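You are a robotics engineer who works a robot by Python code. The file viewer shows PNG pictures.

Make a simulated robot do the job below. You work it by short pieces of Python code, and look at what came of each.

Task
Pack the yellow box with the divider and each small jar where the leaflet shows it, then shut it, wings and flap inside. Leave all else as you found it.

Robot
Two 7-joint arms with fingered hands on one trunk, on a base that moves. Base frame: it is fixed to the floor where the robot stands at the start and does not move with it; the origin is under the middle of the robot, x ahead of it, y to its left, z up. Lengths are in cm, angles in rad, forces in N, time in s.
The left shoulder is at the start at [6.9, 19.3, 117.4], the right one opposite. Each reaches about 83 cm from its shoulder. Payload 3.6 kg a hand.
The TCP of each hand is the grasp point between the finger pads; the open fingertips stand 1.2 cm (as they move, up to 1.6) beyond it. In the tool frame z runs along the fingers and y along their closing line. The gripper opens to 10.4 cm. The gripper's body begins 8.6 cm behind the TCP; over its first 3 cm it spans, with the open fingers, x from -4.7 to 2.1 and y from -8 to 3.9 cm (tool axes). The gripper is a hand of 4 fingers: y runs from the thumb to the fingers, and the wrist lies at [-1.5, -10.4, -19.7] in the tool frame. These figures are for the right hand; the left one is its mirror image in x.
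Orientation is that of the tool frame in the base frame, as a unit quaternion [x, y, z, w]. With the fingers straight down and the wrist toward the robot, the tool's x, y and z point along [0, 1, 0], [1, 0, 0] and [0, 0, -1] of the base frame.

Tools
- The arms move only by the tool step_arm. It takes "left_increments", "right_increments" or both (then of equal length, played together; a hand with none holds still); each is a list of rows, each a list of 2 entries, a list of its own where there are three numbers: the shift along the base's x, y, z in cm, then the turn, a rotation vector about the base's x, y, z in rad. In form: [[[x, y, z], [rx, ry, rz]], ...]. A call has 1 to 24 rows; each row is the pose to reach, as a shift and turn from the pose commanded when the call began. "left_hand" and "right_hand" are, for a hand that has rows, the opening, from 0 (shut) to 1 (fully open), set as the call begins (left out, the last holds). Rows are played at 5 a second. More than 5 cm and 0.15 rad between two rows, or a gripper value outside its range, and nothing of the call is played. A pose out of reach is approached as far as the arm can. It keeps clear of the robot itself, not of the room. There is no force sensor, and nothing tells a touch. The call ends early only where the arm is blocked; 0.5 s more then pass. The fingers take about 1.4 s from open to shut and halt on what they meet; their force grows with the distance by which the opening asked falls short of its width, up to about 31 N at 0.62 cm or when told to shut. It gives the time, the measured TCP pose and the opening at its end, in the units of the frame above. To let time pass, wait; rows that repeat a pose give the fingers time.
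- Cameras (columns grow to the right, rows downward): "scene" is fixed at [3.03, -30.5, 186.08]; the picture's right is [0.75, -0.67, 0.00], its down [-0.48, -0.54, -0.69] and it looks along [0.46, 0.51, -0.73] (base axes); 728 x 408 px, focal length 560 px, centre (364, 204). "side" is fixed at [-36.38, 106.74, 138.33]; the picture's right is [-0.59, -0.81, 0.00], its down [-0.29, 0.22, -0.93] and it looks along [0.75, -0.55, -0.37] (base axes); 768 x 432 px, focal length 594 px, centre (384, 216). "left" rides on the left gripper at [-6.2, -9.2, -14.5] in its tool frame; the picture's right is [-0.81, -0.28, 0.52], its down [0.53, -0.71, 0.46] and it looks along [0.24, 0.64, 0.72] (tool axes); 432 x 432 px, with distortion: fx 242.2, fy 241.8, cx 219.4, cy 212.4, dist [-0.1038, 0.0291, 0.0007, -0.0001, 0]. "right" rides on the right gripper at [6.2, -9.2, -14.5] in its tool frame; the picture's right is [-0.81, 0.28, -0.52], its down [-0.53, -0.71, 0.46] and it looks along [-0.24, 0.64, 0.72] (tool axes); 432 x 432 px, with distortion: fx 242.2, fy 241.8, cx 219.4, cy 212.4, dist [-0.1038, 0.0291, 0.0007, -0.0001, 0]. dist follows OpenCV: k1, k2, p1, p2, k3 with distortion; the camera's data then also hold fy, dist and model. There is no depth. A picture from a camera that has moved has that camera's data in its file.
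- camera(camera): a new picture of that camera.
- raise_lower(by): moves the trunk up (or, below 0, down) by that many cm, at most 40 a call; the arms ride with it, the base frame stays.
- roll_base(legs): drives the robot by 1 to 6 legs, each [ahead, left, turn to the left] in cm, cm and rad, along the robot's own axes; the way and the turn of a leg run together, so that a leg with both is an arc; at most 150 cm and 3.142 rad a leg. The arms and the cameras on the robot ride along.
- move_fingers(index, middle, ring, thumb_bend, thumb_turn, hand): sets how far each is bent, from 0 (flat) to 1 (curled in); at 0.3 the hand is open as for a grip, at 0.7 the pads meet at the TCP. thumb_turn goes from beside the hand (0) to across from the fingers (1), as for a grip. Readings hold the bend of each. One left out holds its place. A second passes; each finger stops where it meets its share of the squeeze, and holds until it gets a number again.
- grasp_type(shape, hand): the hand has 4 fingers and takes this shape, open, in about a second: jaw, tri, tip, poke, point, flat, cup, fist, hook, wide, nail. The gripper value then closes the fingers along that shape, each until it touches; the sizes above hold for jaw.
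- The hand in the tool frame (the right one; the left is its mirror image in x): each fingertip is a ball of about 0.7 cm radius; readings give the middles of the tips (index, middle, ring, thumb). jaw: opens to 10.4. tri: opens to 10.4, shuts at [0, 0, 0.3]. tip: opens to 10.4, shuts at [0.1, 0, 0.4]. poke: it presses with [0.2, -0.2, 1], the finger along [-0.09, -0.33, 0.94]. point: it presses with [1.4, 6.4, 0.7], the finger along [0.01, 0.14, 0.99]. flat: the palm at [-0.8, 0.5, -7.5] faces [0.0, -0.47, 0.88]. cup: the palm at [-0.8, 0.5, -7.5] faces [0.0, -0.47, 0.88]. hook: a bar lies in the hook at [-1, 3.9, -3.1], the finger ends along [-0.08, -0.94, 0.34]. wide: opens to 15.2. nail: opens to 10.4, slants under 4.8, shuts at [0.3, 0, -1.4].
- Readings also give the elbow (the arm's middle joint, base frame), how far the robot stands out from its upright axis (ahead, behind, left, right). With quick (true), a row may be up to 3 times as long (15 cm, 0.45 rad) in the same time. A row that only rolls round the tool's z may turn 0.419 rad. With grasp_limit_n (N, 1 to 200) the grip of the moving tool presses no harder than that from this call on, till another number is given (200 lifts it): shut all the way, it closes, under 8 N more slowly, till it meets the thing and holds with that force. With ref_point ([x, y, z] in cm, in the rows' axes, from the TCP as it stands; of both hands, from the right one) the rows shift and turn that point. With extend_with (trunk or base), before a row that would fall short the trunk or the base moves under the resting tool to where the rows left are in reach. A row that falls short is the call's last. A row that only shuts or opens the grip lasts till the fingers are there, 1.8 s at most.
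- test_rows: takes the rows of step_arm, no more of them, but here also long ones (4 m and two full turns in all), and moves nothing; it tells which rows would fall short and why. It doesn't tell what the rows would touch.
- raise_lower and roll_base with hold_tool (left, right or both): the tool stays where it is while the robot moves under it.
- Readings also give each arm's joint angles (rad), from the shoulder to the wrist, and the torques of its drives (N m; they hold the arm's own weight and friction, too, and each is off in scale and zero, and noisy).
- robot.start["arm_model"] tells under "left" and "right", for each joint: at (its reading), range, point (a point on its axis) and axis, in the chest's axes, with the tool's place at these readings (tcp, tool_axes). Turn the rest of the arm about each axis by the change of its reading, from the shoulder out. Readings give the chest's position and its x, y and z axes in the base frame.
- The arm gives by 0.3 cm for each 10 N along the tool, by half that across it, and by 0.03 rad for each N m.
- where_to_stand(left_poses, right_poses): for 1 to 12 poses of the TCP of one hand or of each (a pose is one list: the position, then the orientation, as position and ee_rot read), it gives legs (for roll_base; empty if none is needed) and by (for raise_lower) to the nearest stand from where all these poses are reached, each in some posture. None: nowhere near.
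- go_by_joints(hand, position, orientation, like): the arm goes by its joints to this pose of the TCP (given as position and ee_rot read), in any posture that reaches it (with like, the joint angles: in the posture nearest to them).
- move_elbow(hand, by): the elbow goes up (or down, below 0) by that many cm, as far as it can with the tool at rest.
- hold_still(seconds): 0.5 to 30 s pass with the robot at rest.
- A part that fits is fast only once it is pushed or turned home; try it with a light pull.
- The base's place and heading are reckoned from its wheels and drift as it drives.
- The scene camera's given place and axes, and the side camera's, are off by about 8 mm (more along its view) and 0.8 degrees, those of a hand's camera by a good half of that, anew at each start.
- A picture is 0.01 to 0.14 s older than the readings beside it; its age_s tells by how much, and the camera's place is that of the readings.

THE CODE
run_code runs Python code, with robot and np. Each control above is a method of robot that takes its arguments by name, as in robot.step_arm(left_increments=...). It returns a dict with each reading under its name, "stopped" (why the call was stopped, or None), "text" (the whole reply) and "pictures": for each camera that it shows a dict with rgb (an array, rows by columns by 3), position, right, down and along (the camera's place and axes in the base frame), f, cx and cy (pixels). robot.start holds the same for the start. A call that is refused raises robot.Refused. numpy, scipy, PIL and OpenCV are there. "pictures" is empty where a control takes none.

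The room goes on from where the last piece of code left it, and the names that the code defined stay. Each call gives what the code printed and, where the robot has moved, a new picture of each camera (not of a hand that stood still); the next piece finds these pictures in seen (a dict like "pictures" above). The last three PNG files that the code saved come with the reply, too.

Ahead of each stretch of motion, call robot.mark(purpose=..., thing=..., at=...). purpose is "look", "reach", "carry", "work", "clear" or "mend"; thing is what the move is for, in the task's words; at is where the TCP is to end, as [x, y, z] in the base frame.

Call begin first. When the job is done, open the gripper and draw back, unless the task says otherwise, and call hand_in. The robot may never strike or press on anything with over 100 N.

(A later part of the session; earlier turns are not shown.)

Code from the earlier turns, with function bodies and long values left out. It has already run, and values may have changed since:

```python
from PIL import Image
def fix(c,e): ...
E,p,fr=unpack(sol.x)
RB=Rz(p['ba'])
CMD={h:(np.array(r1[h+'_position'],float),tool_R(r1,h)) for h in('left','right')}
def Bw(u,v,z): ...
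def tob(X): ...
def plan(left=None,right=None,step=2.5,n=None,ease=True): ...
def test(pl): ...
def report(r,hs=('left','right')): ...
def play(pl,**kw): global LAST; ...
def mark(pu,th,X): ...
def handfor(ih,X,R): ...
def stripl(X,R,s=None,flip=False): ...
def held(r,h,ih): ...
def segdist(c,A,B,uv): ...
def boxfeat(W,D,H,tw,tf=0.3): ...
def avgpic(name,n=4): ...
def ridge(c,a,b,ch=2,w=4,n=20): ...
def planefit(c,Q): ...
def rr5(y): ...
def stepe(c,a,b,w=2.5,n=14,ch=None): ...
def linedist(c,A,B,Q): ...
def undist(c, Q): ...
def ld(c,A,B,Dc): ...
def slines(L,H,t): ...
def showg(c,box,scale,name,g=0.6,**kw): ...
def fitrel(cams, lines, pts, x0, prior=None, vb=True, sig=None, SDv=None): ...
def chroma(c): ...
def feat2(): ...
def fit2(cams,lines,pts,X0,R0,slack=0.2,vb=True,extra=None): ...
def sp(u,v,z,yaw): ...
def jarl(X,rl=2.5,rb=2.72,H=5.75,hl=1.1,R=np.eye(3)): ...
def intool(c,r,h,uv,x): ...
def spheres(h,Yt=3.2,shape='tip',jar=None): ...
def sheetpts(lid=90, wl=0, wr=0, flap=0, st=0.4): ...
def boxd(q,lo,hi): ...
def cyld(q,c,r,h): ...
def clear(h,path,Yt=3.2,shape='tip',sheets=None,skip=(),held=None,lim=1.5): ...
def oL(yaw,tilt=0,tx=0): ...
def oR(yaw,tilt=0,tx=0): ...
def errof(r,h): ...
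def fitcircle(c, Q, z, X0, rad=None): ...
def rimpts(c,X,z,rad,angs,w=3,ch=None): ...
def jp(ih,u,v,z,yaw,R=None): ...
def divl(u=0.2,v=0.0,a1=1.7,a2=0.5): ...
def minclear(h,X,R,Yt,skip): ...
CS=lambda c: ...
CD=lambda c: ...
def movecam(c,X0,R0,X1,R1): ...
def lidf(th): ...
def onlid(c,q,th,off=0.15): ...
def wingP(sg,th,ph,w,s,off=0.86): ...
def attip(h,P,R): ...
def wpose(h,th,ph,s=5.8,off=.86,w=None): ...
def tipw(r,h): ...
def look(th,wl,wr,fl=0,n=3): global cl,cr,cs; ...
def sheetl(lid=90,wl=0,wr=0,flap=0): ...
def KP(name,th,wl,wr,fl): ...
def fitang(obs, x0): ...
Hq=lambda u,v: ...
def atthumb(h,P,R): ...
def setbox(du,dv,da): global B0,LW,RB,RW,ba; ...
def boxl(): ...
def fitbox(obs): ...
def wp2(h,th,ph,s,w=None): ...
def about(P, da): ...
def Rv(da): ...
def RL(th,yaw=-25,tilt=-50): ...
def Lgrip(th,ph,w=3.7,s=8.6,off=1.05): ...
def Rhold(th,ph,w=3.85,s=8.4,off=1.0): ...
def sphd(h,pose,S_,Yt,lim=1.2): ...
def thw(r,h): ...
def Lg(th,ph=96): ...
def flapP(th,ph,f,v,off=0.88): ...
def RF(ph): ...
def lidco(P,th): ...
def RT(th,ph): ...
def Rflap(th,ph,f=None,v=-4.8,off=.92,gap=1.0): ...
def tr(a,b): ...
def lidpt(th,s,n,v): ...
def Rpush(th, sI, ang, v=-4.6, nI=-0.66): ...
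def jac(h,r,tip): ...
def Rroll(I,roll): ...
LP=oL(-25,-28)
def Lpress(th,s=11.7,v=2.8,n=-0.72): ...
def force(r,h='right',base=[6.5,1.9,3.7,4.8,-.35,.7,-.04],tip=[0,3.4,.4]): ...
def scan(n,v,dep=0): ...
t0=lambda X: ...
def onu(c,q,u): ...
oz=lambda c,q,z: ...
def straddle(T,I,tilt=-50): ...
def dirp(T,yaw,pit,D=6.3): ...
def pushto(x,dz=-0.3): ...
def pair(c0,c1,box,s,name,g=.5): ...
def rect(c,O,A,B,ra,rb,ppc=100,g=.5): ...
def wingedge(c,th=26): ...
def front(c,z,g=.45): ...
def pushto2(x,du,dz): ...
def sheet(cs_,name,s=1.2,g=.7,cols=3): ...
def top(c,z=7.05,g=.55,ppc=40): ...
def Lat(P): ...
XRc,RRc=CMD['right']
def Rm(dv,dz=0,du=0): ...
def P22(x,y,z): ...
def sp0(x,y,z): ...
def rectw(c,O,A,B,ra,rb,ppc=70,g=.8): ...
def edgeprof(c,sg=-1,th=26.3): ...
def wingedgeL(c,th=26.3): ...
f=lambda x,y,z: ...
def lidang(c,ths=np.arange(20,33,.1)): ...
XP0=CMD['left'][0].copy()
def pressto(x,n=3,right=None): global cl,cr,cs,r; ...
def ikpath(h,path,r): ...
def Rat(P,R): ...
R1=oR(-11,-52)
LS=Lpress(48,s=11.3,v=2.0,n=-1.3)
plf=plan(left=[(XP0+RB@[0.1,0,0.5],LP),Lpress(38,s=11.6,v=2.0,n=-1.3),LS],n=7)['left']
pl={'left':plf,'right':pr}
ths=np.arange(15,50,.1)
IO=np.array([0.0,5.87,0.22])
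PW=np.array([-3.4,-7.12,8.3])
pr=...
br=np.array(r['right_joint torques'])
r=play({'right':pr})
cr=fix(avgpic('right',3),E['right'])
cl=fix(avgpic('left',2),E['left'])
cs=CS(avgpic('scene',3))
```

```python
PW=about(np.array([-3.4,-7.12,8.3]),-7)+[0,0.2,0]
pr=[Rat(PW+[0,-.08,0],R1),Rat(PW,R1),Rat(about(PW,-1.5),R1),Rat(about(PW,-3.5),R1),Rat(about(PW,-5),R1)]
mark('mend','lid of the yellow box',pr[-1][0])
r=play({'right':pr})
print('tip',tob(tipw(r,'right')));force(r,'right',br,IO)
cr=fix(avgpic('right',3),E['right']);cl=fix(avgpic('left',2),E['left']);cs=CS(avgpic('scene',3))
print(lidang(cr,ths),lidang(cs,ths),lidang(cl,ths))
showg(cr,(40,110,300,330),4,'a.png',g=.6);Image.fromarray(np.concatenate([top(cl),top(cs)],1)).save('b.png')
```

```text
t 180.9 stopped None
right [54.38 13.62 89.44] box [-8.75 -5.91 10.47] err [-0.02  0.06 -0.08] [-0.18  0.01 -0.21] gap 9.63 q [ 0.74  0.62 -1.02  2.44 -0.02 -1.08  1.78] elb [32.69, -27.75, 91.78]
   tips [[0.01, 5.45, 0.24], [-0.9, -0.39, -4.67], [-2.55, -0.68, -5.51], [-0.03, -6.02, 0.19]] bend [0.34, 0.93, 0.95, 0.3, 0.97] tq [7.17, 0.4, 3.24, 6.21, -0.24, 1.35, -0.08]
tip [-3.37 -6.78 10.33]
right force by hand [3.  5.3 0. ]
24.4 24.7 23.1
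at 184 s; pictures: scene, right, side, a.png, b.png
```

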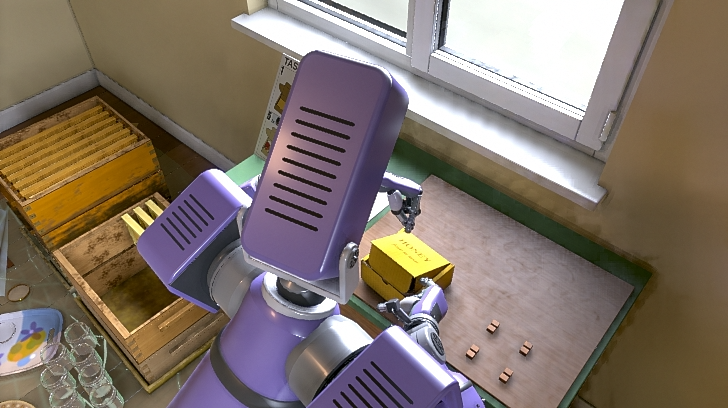

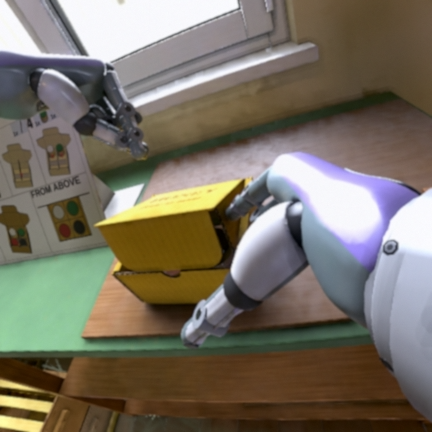

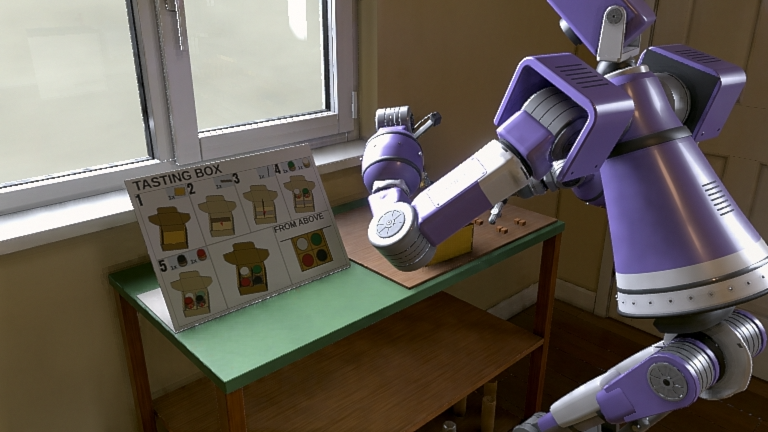

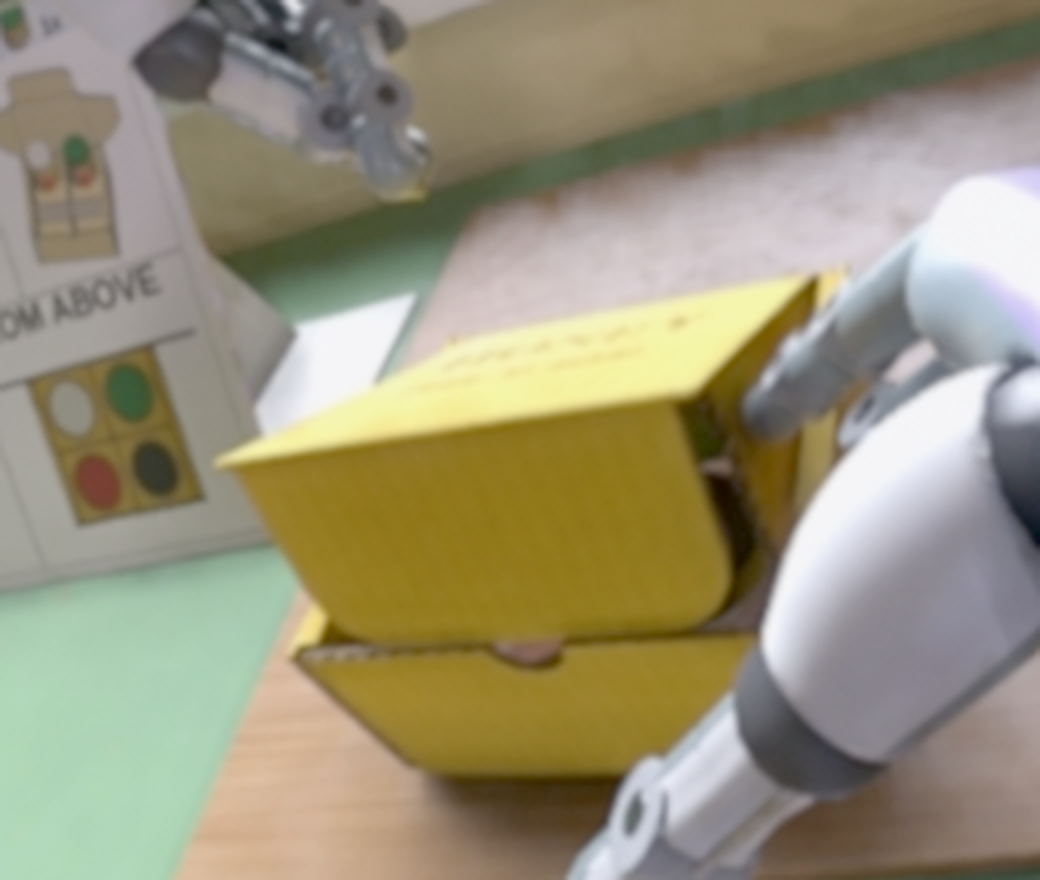

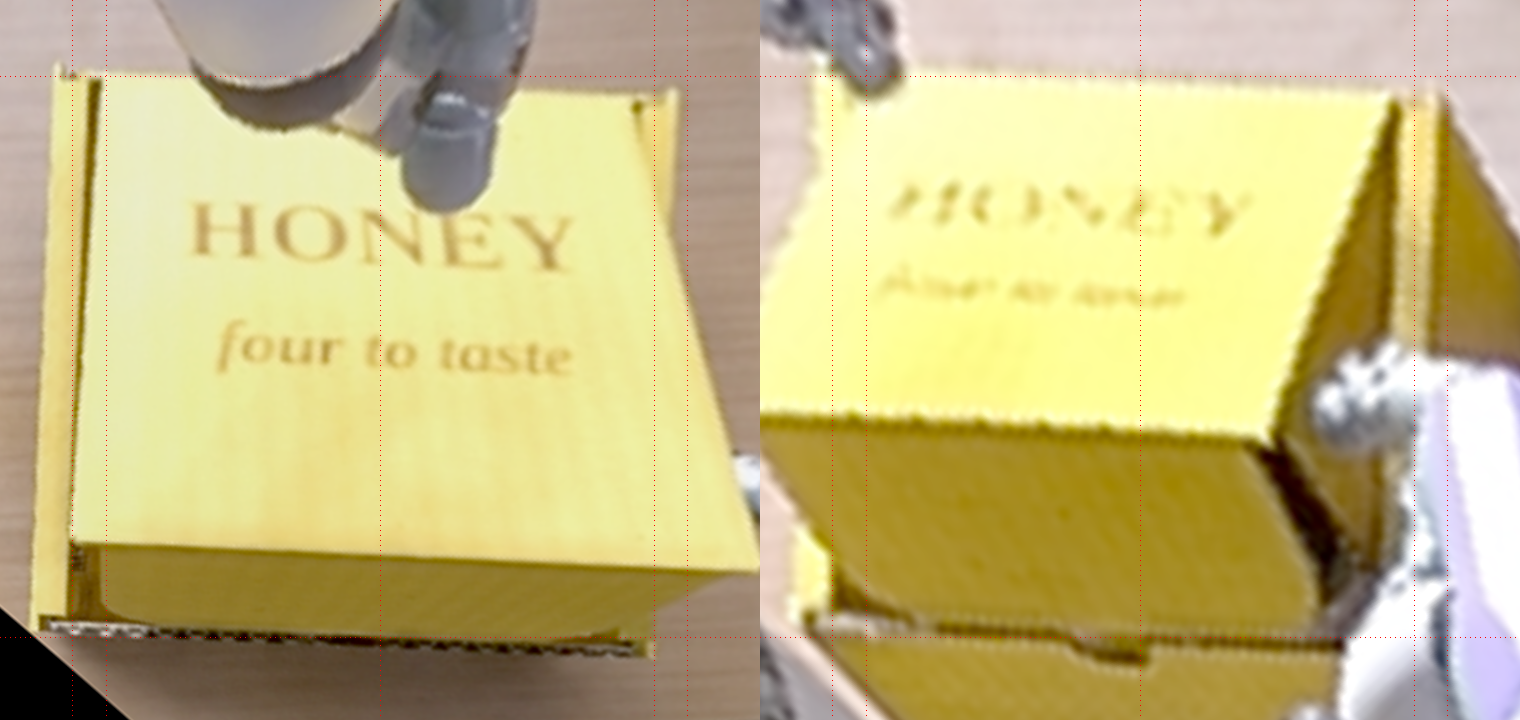

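```python
setbox(-0.25,0.52,-2.4)
JP={k:Bw(*v,0.3) for k,v in dict(red=(-2.45,2.95),black=(-2.9,-2.95),white=(3.4,3.3),green=(3.4,-3.0)).items()}
R1=oR(-10,-52)
IL=np.array([-0.4,-0.69,0.0])
IP=np.array([1.4,6.4,0.0])
def Pat(P,R=None): 
    R=R1 if R is None else R
    return (Bw(*P)-R@IP,R)
pr=plan(right=[(CMD['right'][0]+RB@[-0.1,-1.2,0],CMD['right'][1]),Pat((-4.0,-8.3,8.9))],n=6)['right']
for X,R in pr: print(tob(X+R@IO),tob(X+R@IP))
plf=plan(left=[Lat((-2.2,6.5,16.3)),Lat((-4.0,8.4,13.0)),Lat((-4.25,8.1,8.6))],n=6)['left']
clear('left',plf,Yt=0.3,sheets=sheetpts(26.5,88,88,102));clear('right',pr,Yt=5.9,sheets=sheetpts(26.5,88,88,102))
ikpath('right',pr[-1:],r)
pl={'left':plf,'right':pr};test(pl)
```

```text
[-2.42 -8.36 10.42] [-1.79 -7.76 11.66]
[-2.51 -8.76 10.4 ] [-1.88 -8.16 11.64]
[-2.81 -8.82 10.07] [-2.17 -8.22 11.31]
[-3.35 -8.86  9.37] [-2.72 -8.26 10.61]
[-4.02 -8.88  8.48] [-3.39 -8.29  9.72]
[-4.64 -8.89  7.66] [-4.  -8.3  8.9]
left {'lid': (0.76, 'iDIP', 4), 'wingL': (0.32, 'itip', 5), 'wallL': (0.32, 'ttip', 5)}
right {'lid': (1.18, 'itip', 0), 'wingR': (0.8, 'itip', 0), 'wallR': (0.44, 'itip', 5)}
[ 0.61  0.68 -1.03  2.44 -0.16 -0.99  1.83] e 0.0 elbow [ 29.5 -29.   91.9]
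every row is in reach
left fingertips at the last pose, as now bent (base frame): [[57.9, 28.7, 87.7], [59.7, 32.2, 92.2], [60.0, 33.9, 92.2], [59.2, 29.2, 87.3]]
right fingertips at the last pose, as now bent (base frame): [[57.1, 12.0, 86.5], [51.1, 8.2, 88.9], [50.6, 6.7, 88.2], [46.2, 13.4, 86.6]]
at 186 s; pictures: scene, right, side
```

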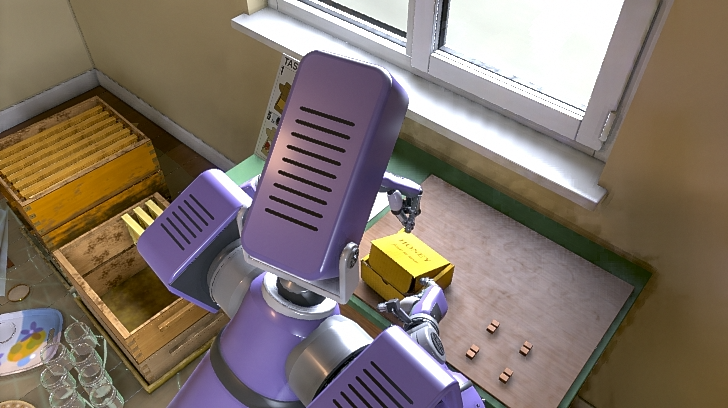

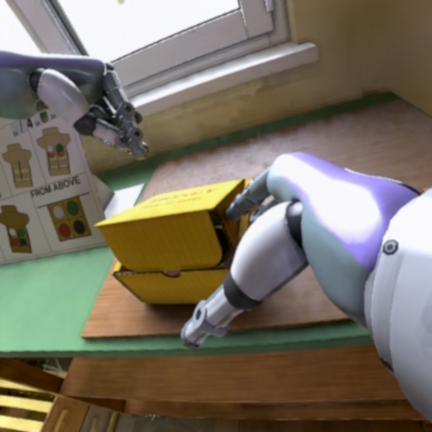

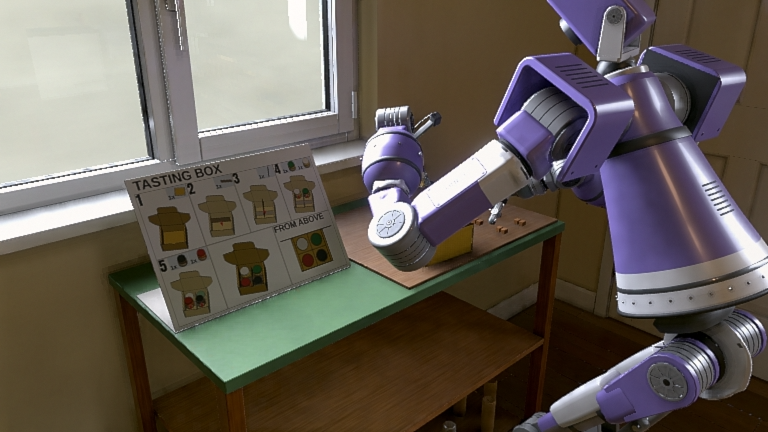

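```python
mark('mend','wings of the yellow box',pr[-1][0])
r=play(pl)
r=robot.grasp_type(shape='point',hand='right');report(r)
print('tip',tob(tipw(r,'right')),'ltip',tob(tipw(r,'left')),tob(thw(r,'left')))
br=np.array(r['right_joint torques']);bl2=np.array(r['left_joint torques'])
cr=fix(avgpic('right',2),E['right']);cl=fix(avgpic('left',2),E['left']);cs=CS(avgpic('scene',3))
print(lidang(cr,ths),lidang(cs,ths),lidang(cl,ths))
T=np.array([tipw(r,'right'),tipw(r,'left')])
showg(cr,(40,110,340,360),3.4,'a.png',g=.6,lines=boxl(),pts=T);showg(cl,(130,100,420,360),3.4,'b.png',g=.7,lines=boxl(),pts=T);Image.fromarray(top(cs)).save('c.png')
```

```text
t 188.8 stopped None
left [58.67 28.84 87.65] box [-3.51  8.32  8.68] err [-0.04  0.15  0.27] [-0.03 -0.12  0.04] gap 0.0 q [ 0.4   0.91  0.03  2.12  1.33 -1.14  0.2 ] elb [26.04, 52.13, 98.13]
   tips [[-0.39, -0.69, -0.02], [0.93, -0.25, -5.82], [2.56, -0.49, -6.62], [0.63, 0.48, -0.16]] bend [0.73, 1.0, 1.0, 0.7, 1.0] tq [5.04, 6.54, 4.51, 3.04, 0.37, 0.6, 0.09]
right [52.09 12.44 86.63] box [-10.55  -7.89   7.66] err [-0.1   0.14 -0.14] [ 0.07 -0.12 -0.05] gap 9.93 q [ 0.61  0.68 -1.04  2.44 -0.17 -0.99  1.83] elb [29.48, -28.91, 91.87]
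   tips [[-0.01, 5.74, 0.2], [-0.9, -0.39, -4.67], [-2.55, -0.68, -5.51], [-0.03, -6.02, 0.19]] bend [0.3, 0.93, 0.95, 0.33, 0.97] tq [5.39, 3.01, 3.22, 5.5, -0.6, 0.69, 0.03]
t 190.4 stopped None
left [58.67 28.84 87.65] box [-3.51  8.32  8.68] err [-0.04  0.15  0.27] [-0.03 -0.12  0.04] gap 0.0 q [ 0.4   0.91  0.03  2.12  1.33 -1.14  0.21] elb [26.04, 52.13, 98.13]
   tips [[-0.39, -0.69, -0.02], [0.93, -0.25, -5.82], [2.56, -0.49, -6.62], [0.63, 0.48, -0.16]] bend [0.73, 1.0, 1.0, 0.7, 1.0] tq [5.05, 6.47, 4.59, 2.97, 0.33, 0.69, 0.01]
right [52.09 12.44 86.63] box [-10.55  -7.89   7.66] err [-0.1   0.14 -0.14] [ 0.07 -0.12 -0.05] gap 0.0 q [ 0.61  0.68 -1.04  2.44 -0.17 -0.99  1.83] elb [29.48, -28.91, 91.87]
   tips [[1.45, 6.32, 0.13], [-1.01, -0.7, -5.45], [-2.35, -1.13, -5.68], [1.88, 3.47, -2.95]] bend [0.26, 0.98, 0.96, 1.0, 0.61] tq [4.9, 3.07, 3.34, 5.76, -0.56, 0.74, 0.02]
tip [-4.15 -8.02  8.73] ltip [-4.28  8.26  8.88] [-2.83  8.72  8.52]
25.7 26.3 26.4
at 190 s; pictures: scene, right, left, side, a.png, b.png, c.png
```

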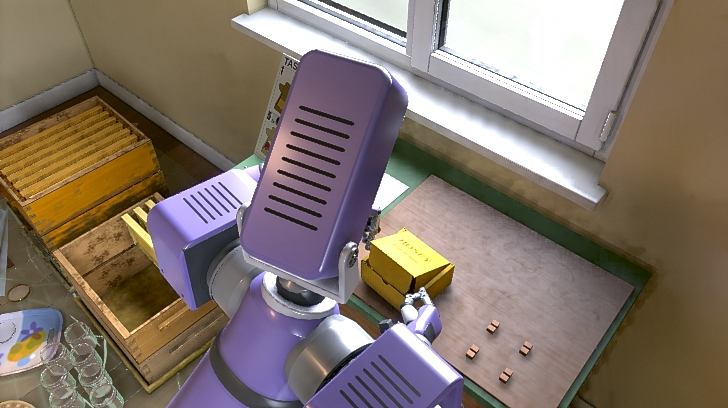

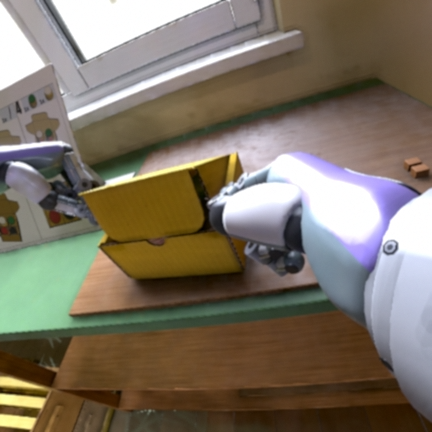

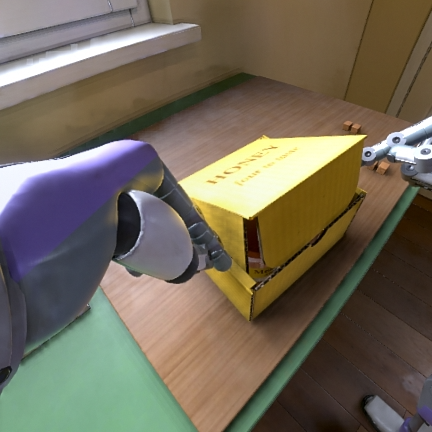

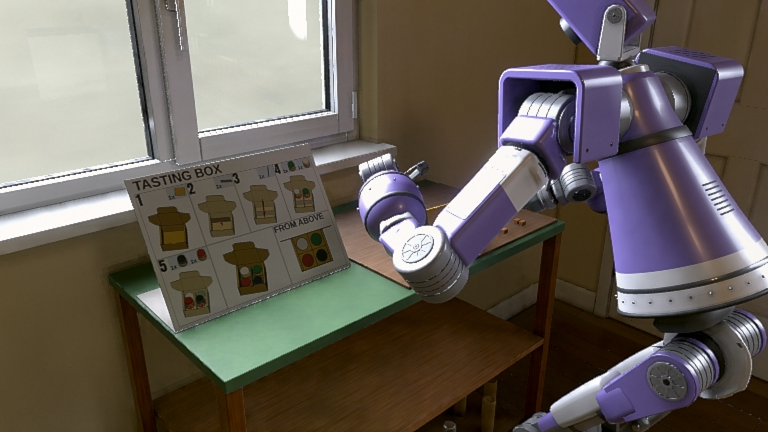

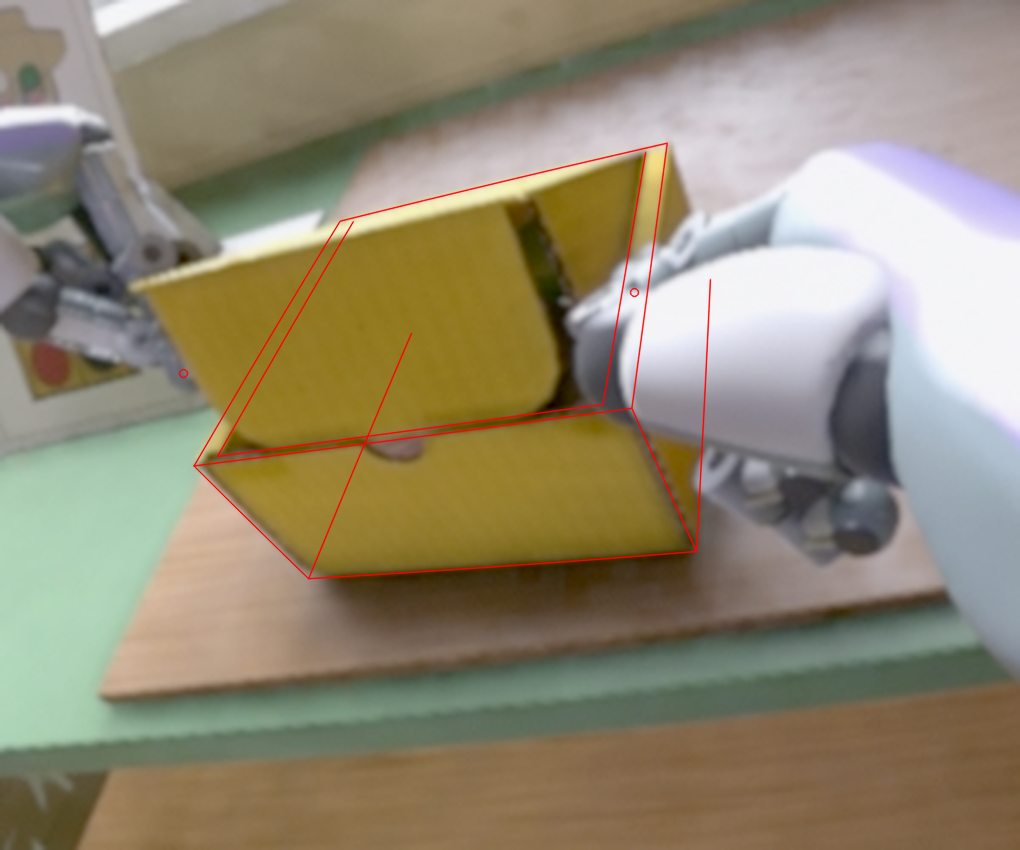

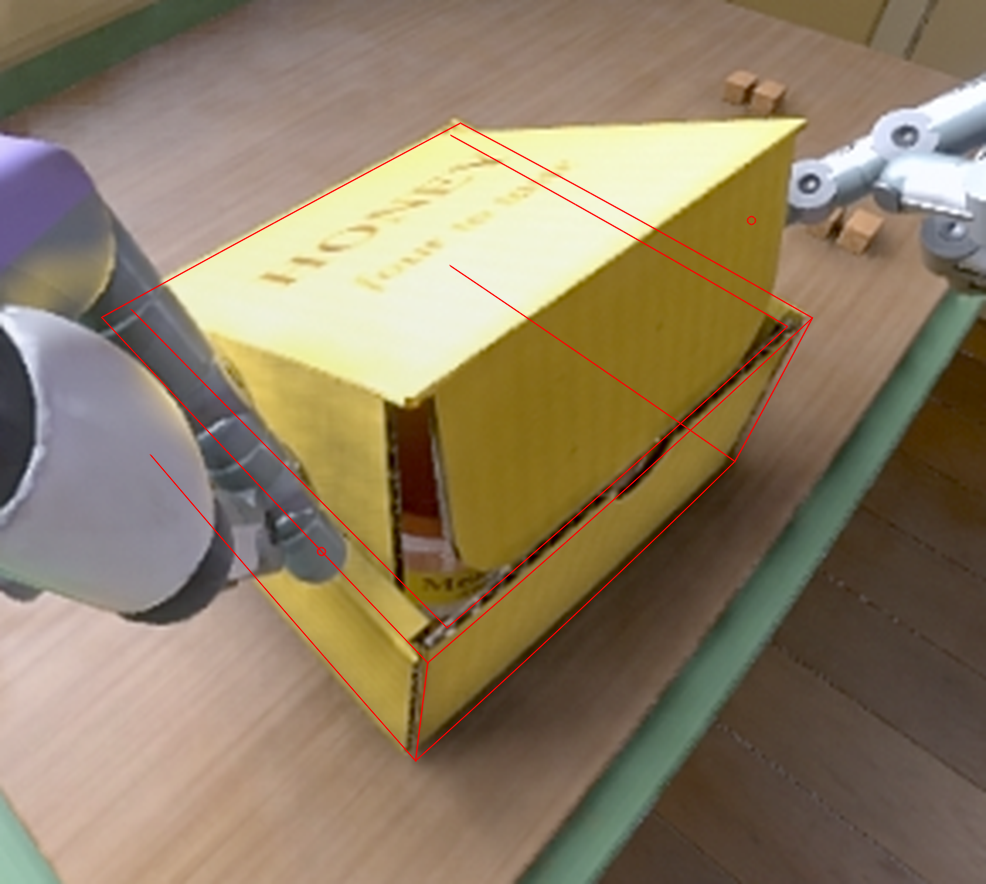

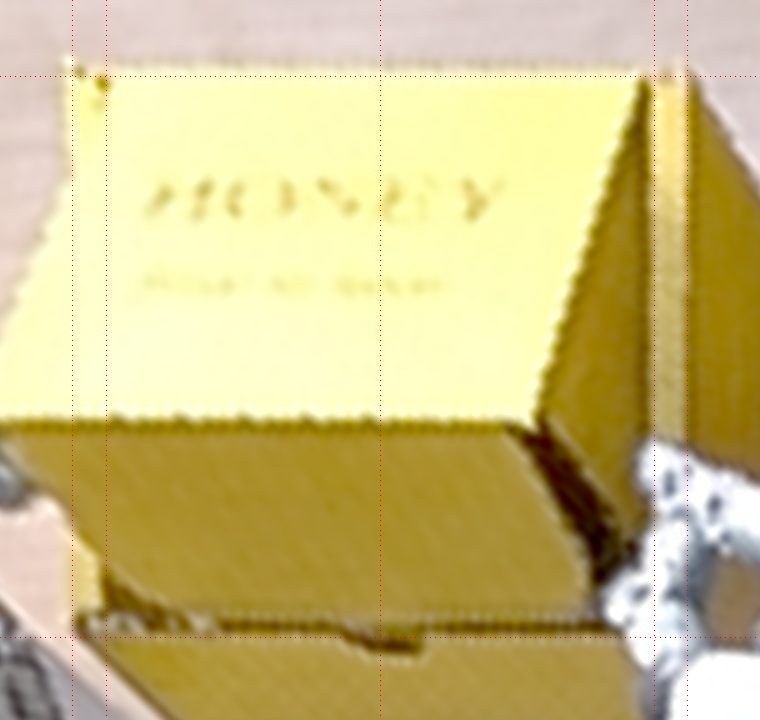

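```python
IP=np.array([1.45,6.32,0.13])
PR0=np.array([-4.05,-6.85,8.05]);PL0=np.array([-4.3,6.5,8.2])
pr=[Pat((-4.05,-7.6,8.2)),Pat(PR0+[0,-.35,0]),Pat(PR0),Pat(about(PR0,-1.5)),Pat(about(PR0,-3)),Pat(about(PR0,-4.2)+[0,-.05,0])]
plf=[Lat((-4.3,7.5,8.3)),Lat(PL0+[0,.45,0]),Lat(PL0),Lat(about(PL0,-1.5)),Lat(about(PL0,-3)),Lat(about(PL0,-4.2)+[0,.1,0])]
mark('mend','lid of the yellow box',pr[-1][0])
r=play({'left':plf,'right':pr})
print('tip',tob(tipw(r,'right')),'ltip',tob(tipw(r,'left')));force(r,'right',br,IP);force(r,'left',bl2,[0,0,.4])
cr=fix(avgpic('right',2),E['right']);cl=fix(avgpic('left',2),E['left']);cs=CS(avgpic('scene',3))
print(lidang(cr,ths),lidang(cs,ths),lidang(cl,ths))
T=np.array([tipw(r,'right'),tipw(r,'left')])
showg(cr,(40,110,340,360),3.4,'a.png',g=.6,lines=boxl(),pts=T);showg(cl,(130,100,420,360),3.4,'b.png',g=.7,lines=boxl(),pts=T);Image.fromarray(top(cs)).save('c.png')
```

```text
t 192.1 stopped None
left [58.66 27.32 87.97] box [-3.56  6.8   9.  ] err [-0.15  0.12  0.17] [-0.03 -0.12  0.04] gap 0.0 q [ 0.43  0.9  -0.01  2.15  1.29 -1.15  0.26] elb [26.62, 51.61, 97.91]
   tips [[-0.39, -0.78, -0.09], [0.93, -0.25, -5.82], [2.56, -0.49, -6.62], [0.63, 0.48, -0.16]] bend [0.74, 1.0, 1.0, 0.7, 1.0] tq [4.91, 6.05, 4.18, 3.35, 0.44, 0.63, 0.06]
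right [52.27 13.61 86.68] box [-10.33  -6.73   7.71] err [ 0.02  0.05 -0.08] [ 0.04 -0.02 -0.26] gap 9.59 q [ 0.61  0.62 -1.04  2.42 -0.18 -1.02  1.81] elb [29.7, -27.88, 90.87]
   tips [[1.46, 6.48, -0.42], [-1.05, -0.71, -5.82], [-2.47, -1.01, -6.29], [1.77, 3.16, -2.62]] bend [0.28, 1.0, 1.0, 0.98, 0.87] tq [5.46, 1.99, 2.12, 6.44, -0.21, 1.21, -0.13]
tip [-3.86 -7.33  9.12] ltip [-4.4   6.81  9.26]
right force by hand [-0.1  3.2  0. ]
left force by hand [-0.3 -1.1 -0.4]
37.3 33.9 34.1
at 192 s; pictures: scene, right, left, side, a.png, b.png, c.png
```

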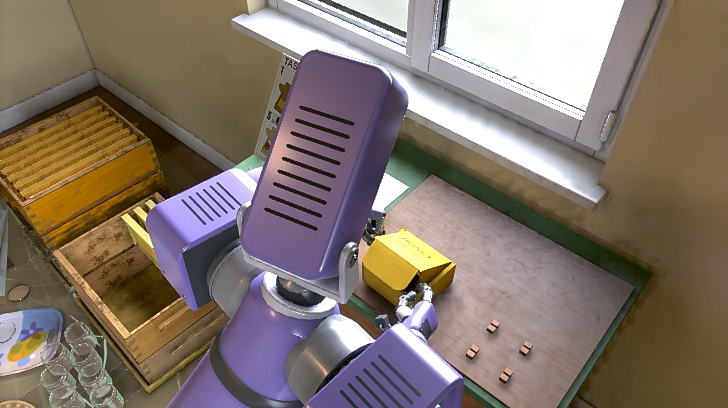

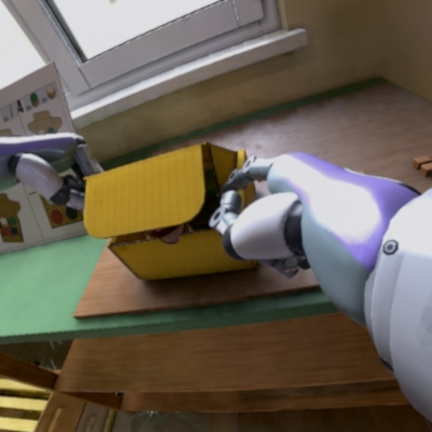

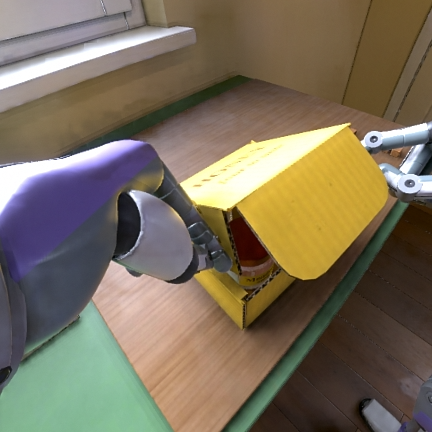

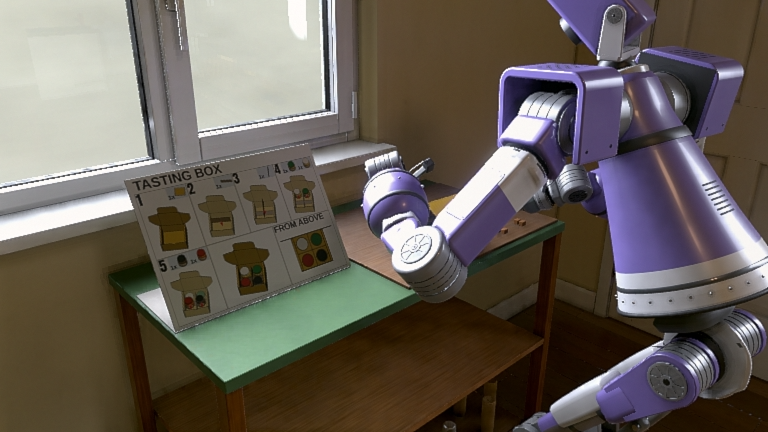

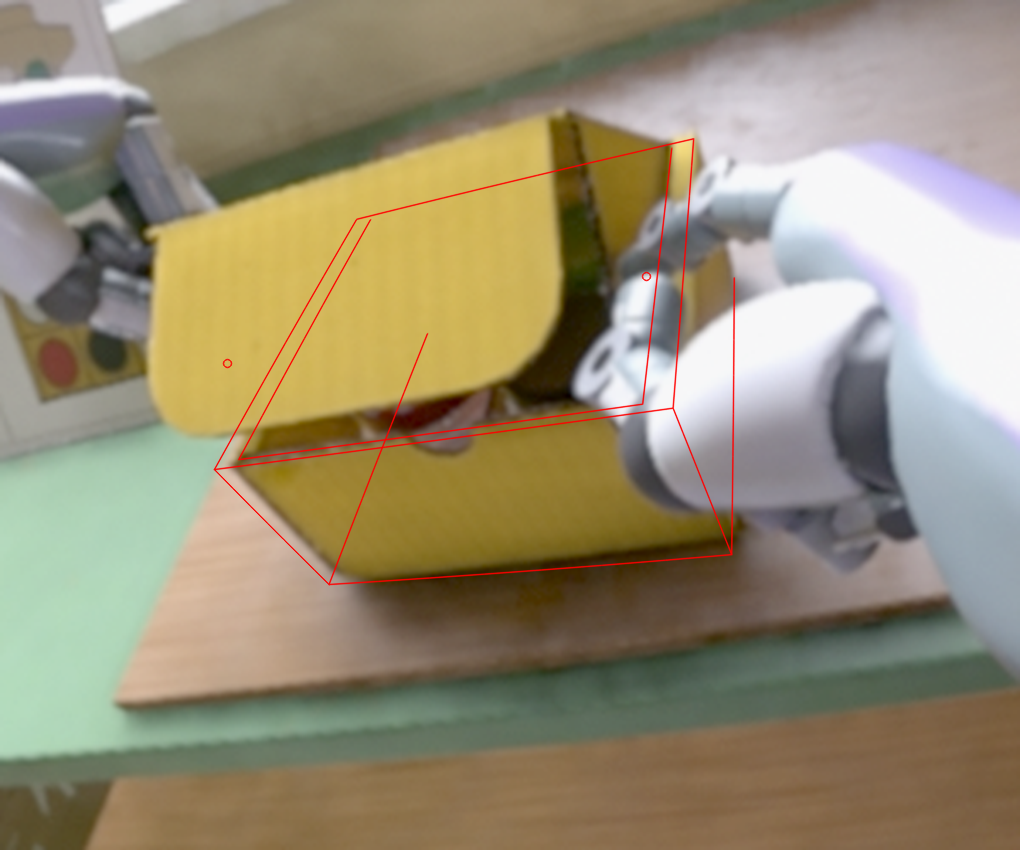

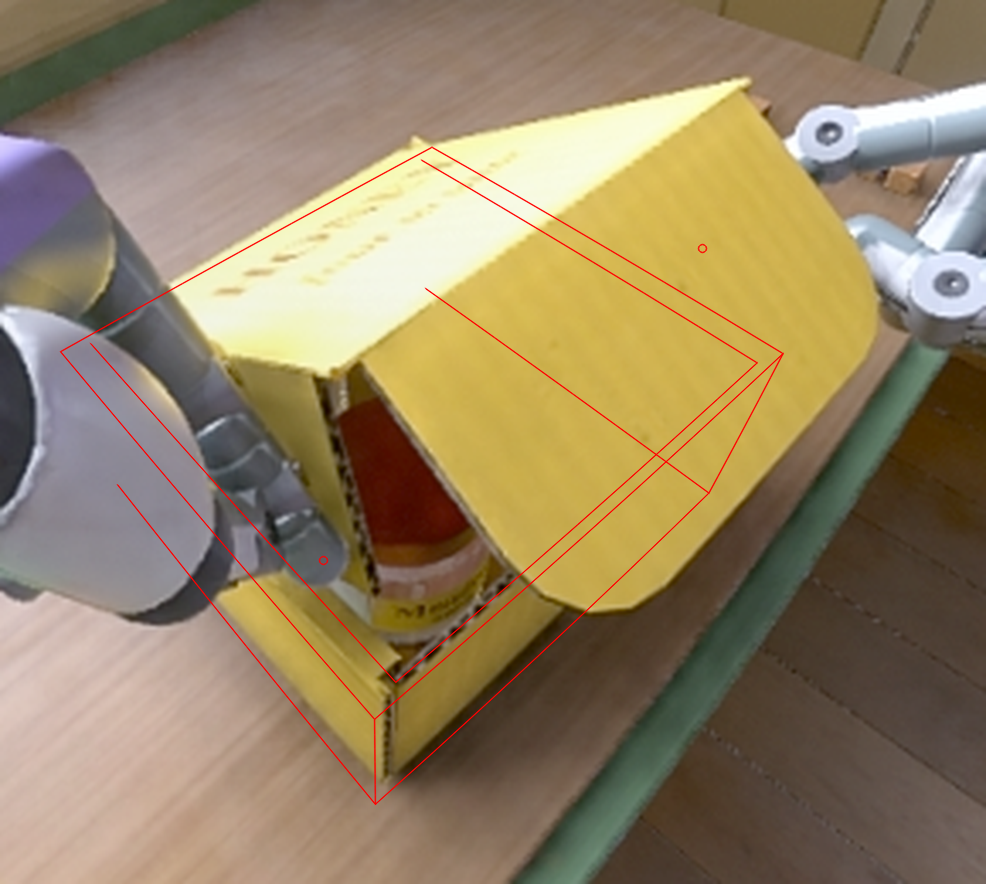

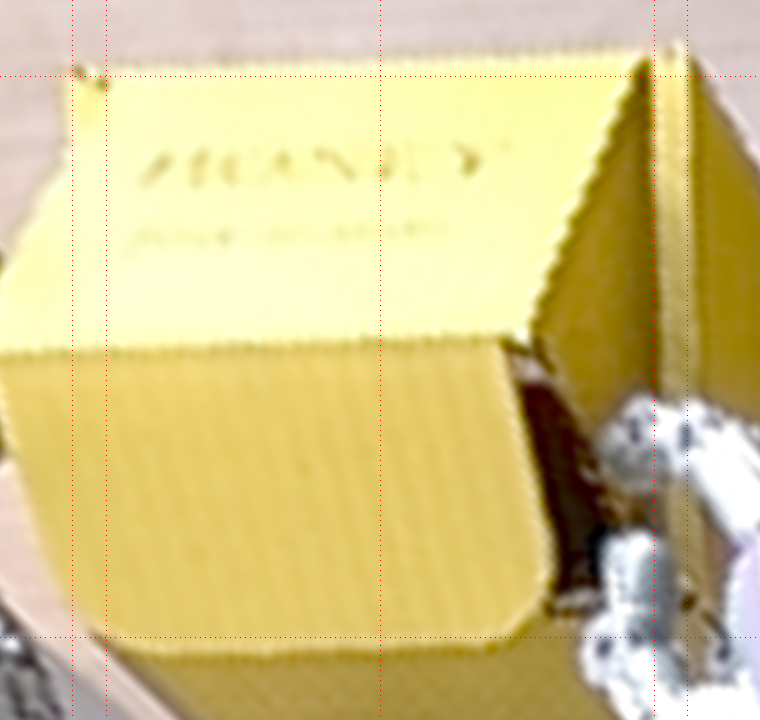

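```python
PRc=CMD['right'][0]+CMD['right'][1]@IP;PLc=CMD['left'][0]+LP@IL
setbox(0.25,-0.23,1.9)
PR0=tob(PRc);PL0=tob(PLc);print(PR0,PL0)
Rr_=CMD['right'][1]
def shift(P,da,ds,dv):
    q=about(P,-da);e1,n=lidf(33+da);return q+ds*e1+np.array([0,dv,0])
pr=[Pat(shift(PR0,a,s,v),Rr_) for a,s,v in((2.5,-.1,-.05),(5.5,-.2,-.1),(8.5,-.3,-.12),(10.5,-.35,-.15),(11,-.35,-.7),(10.5,0,-1.5))]
plf=[Lat(shift(PL0,a,s,v)) for a,s,v in((2.5,-.1,0),(5.5,-.2,0.02),(8.5,-.3,.04),(10.5,-.35,.06),(11,-.35,.6),(11,-.2,1.3))]
mark('mend','lid of the yellow box',pr[-1][0])
r=play({'left':plf,'right':pr})
print('tip',tob(tipw(r,'right')),'ltip',tob(tipw(r,'left')))
cr=fix(avgpic('right',3),E['right']);cl=fix(avgpic('left',3),E['left']);cs=CS(avgpic('scene',3))
ths=np.arange(20,65,.1);print(lidang(cr,ths),lidang(cs,ths),lidang(cl,ths))
T=np.array([tipw(r,'right'),tipw(r,'left')])
showg(cr,(40,110,340,360),3.4,'a.png',g=.55,lines=boxl(),pts=T);showg(cl,(130,100,420,360),3.4,'b.png',g=.7,lines=boxl(),pts=T);Image.fromarray(top(cs)).save('c.png')
```

```text
[-4.42 -6.53  8.85] [-4.21  6.97  9.02]
t 193.9 stopped None
left [59.51 28.63 89.9 ] box [-2.65  8.41 10.93] err [0.08 0.09 0.15] [-0.15 -0.2  -0.03] gap 0.0 q [ 0.47  0.94  0.02  2.14  1.36 -1.18  0.26] elb [27.3, 52.33, 98.88]
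   tips [[-0.44, -0.77, 0.0], [0.93, -0.25, -5.82], [2.56, -0.49, -6.62], [0.63, 0.48, -0.16]] bend [0.74, 1.0, 1.0, 0.7, 1.0] tq [5.14, 6.2, 4.93, 2.74, 0.28, 0.68, 0.02]
right [52.93 12.23 88.86] box [-10.22  -7.56   9.89] err [0.09 0.14 0.07] [-0.   -0.05 -0.02] gap 9.59 q [ 0.66  0.67 -1.02  2.48 -0.1  -1.05  1.81] elb [30.68, -28.9, 92.07]
   tips [[1.35, 6.15, 0.03], [-1.05, -0.71, -5.82], [-2.47, -1.01, -6.29], [1.77, 3.16, -2.62]] bend [0.3, 1.0, 1.0, 0.98, 0.87] tq [5.72, 2.73, 3.53, 5.01, -0.54, 0.72, -0.02]
tip [-4.03 -8.   10.94] ltip [-3.51  8.36 11.13]
20.8 44.2 43.8
at 194 s; pictures: scene, right, left, side, a.png, b.png, c.png
```

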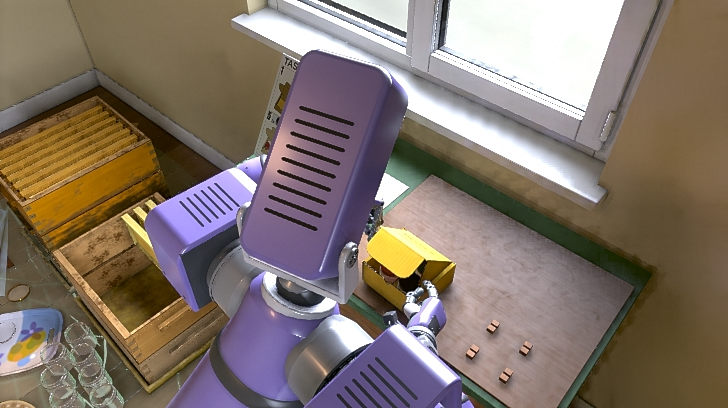

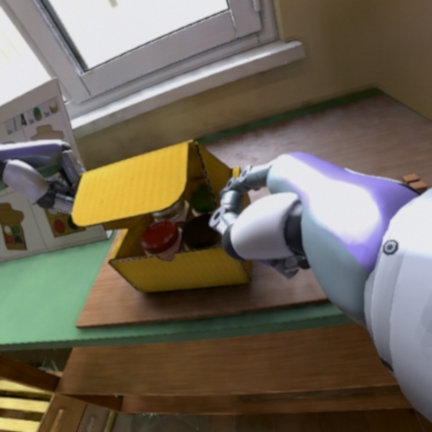

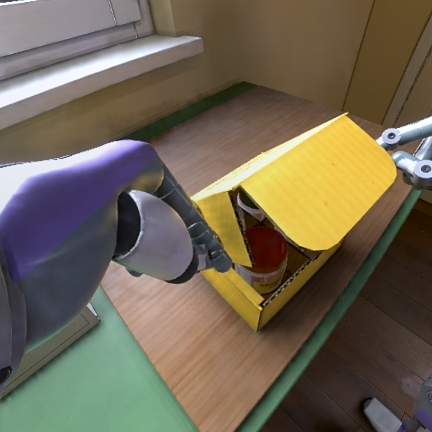

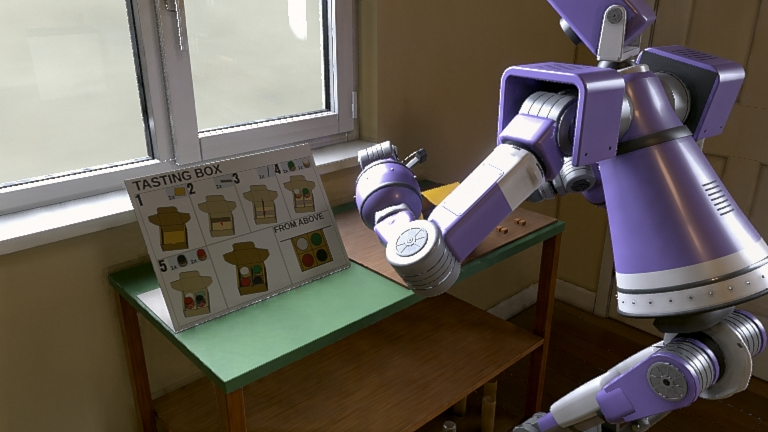

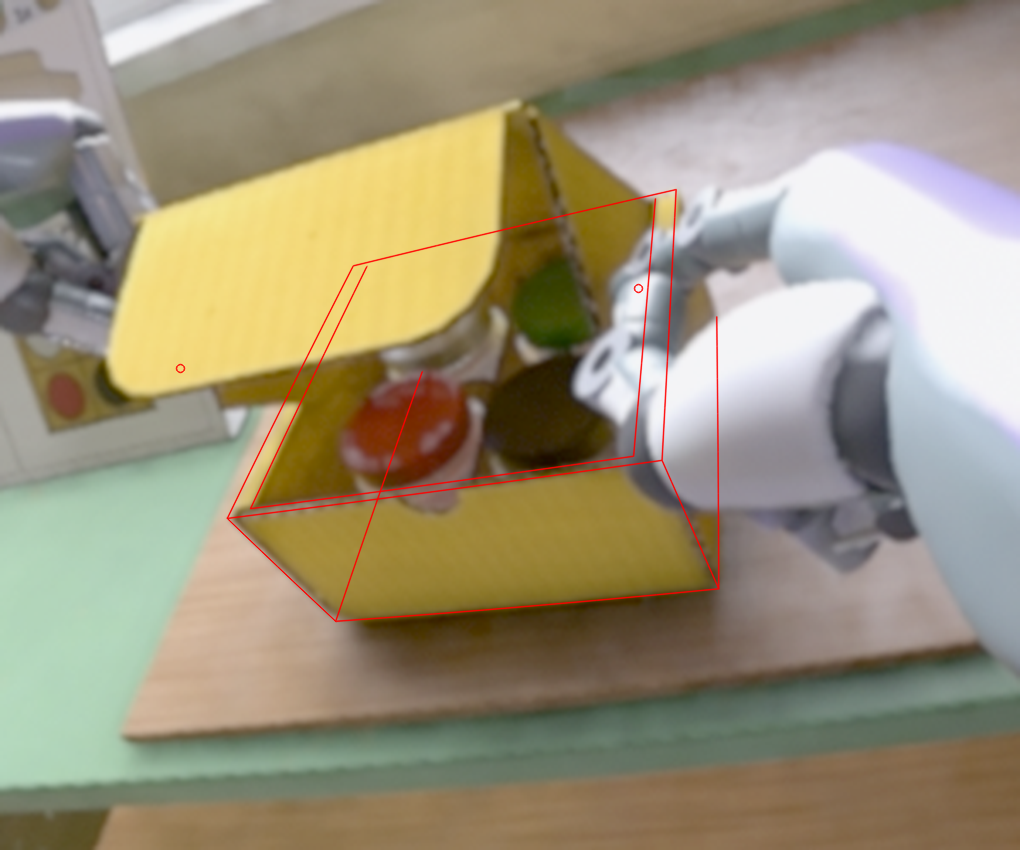

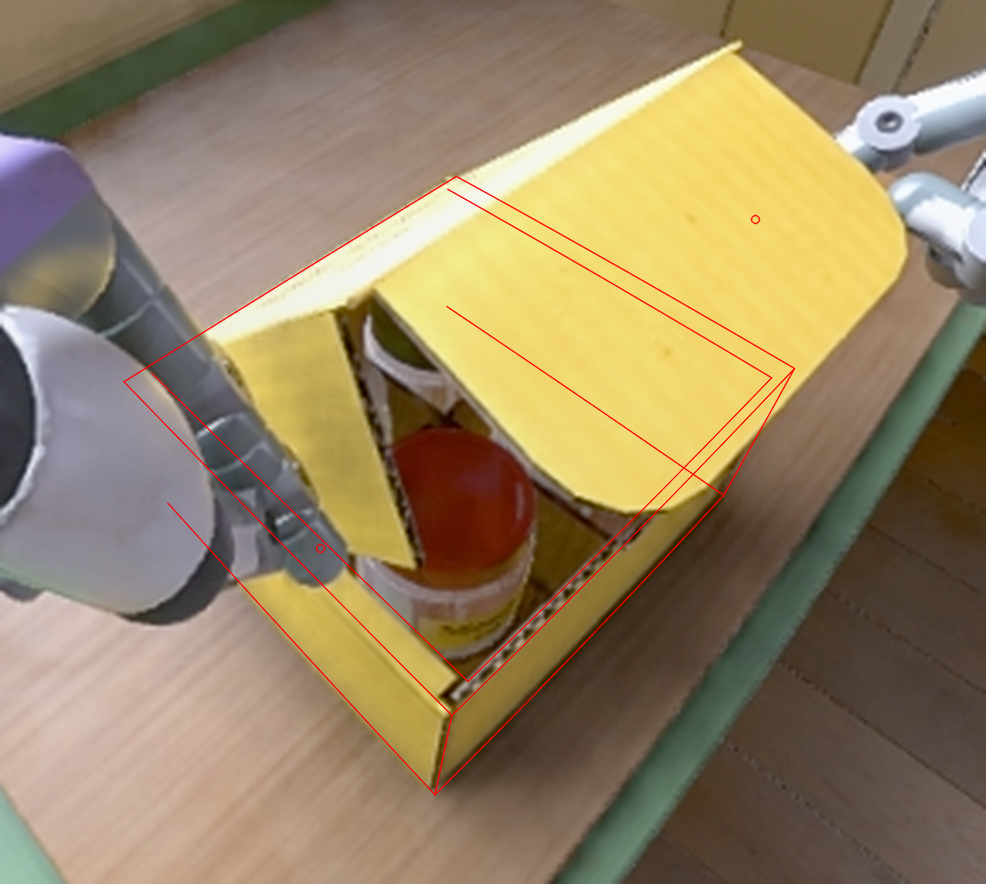

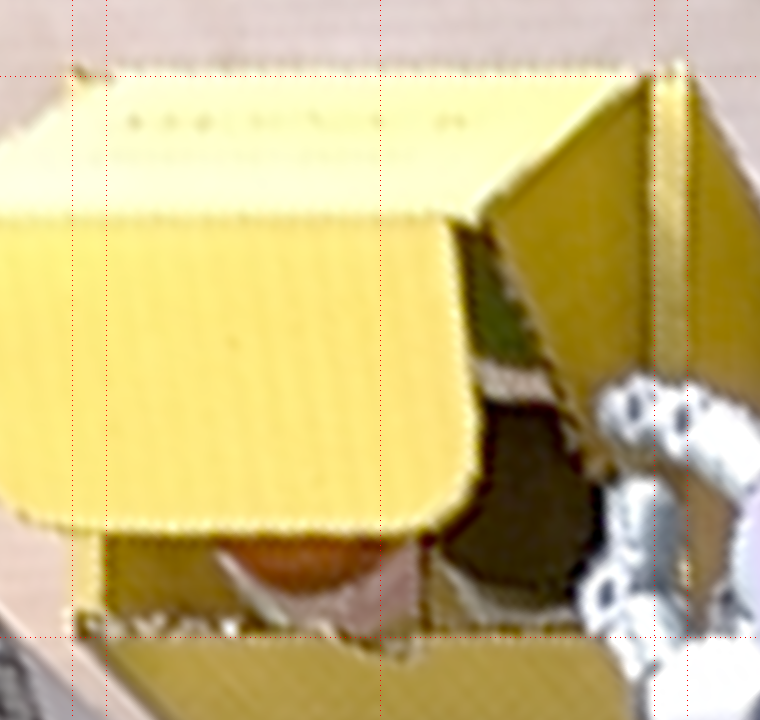

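```python
cr=fix(avgpic('right',8),E['right']);cl=fix(avgpic('left',8),E['left'])
crA,clA,csA=cr,cl,cs
def top2(c,z,g=.45,ppc=46):
    im=rect(c,[0,0,z],[0,1,0],[1,0,0],(8,-8),(8,-8),ppc=ppc,g=g)
    for v in(-6.8,0,6.8): im[::5,int((8-v)*ppc)]=(255,0,0)
    for u in(-6.63,0,6.75): im[int((8-u)*ppc),::5]=(255,0,0)
    return im
Image.fromarray(np.concatenate([top2(cl,6.15),top2(cr,6.15)],1)).save('a.png')
Image.fromarray(np.concatenate([top2(cl,4.85),top2(cr,4.85)],1)).save('b.png')
Image.fromarray(np.concatenate([top2(cl,7.05),top2(cr,7.05)],1)).save('c.png')
print(tob(cl['position']),tob(cr['position']))
```

```text
[-10.48  13.35  26.15] [-21.63 -13.24  24.36]
at 194 s; pictures: a.png, b.png, c.png
```

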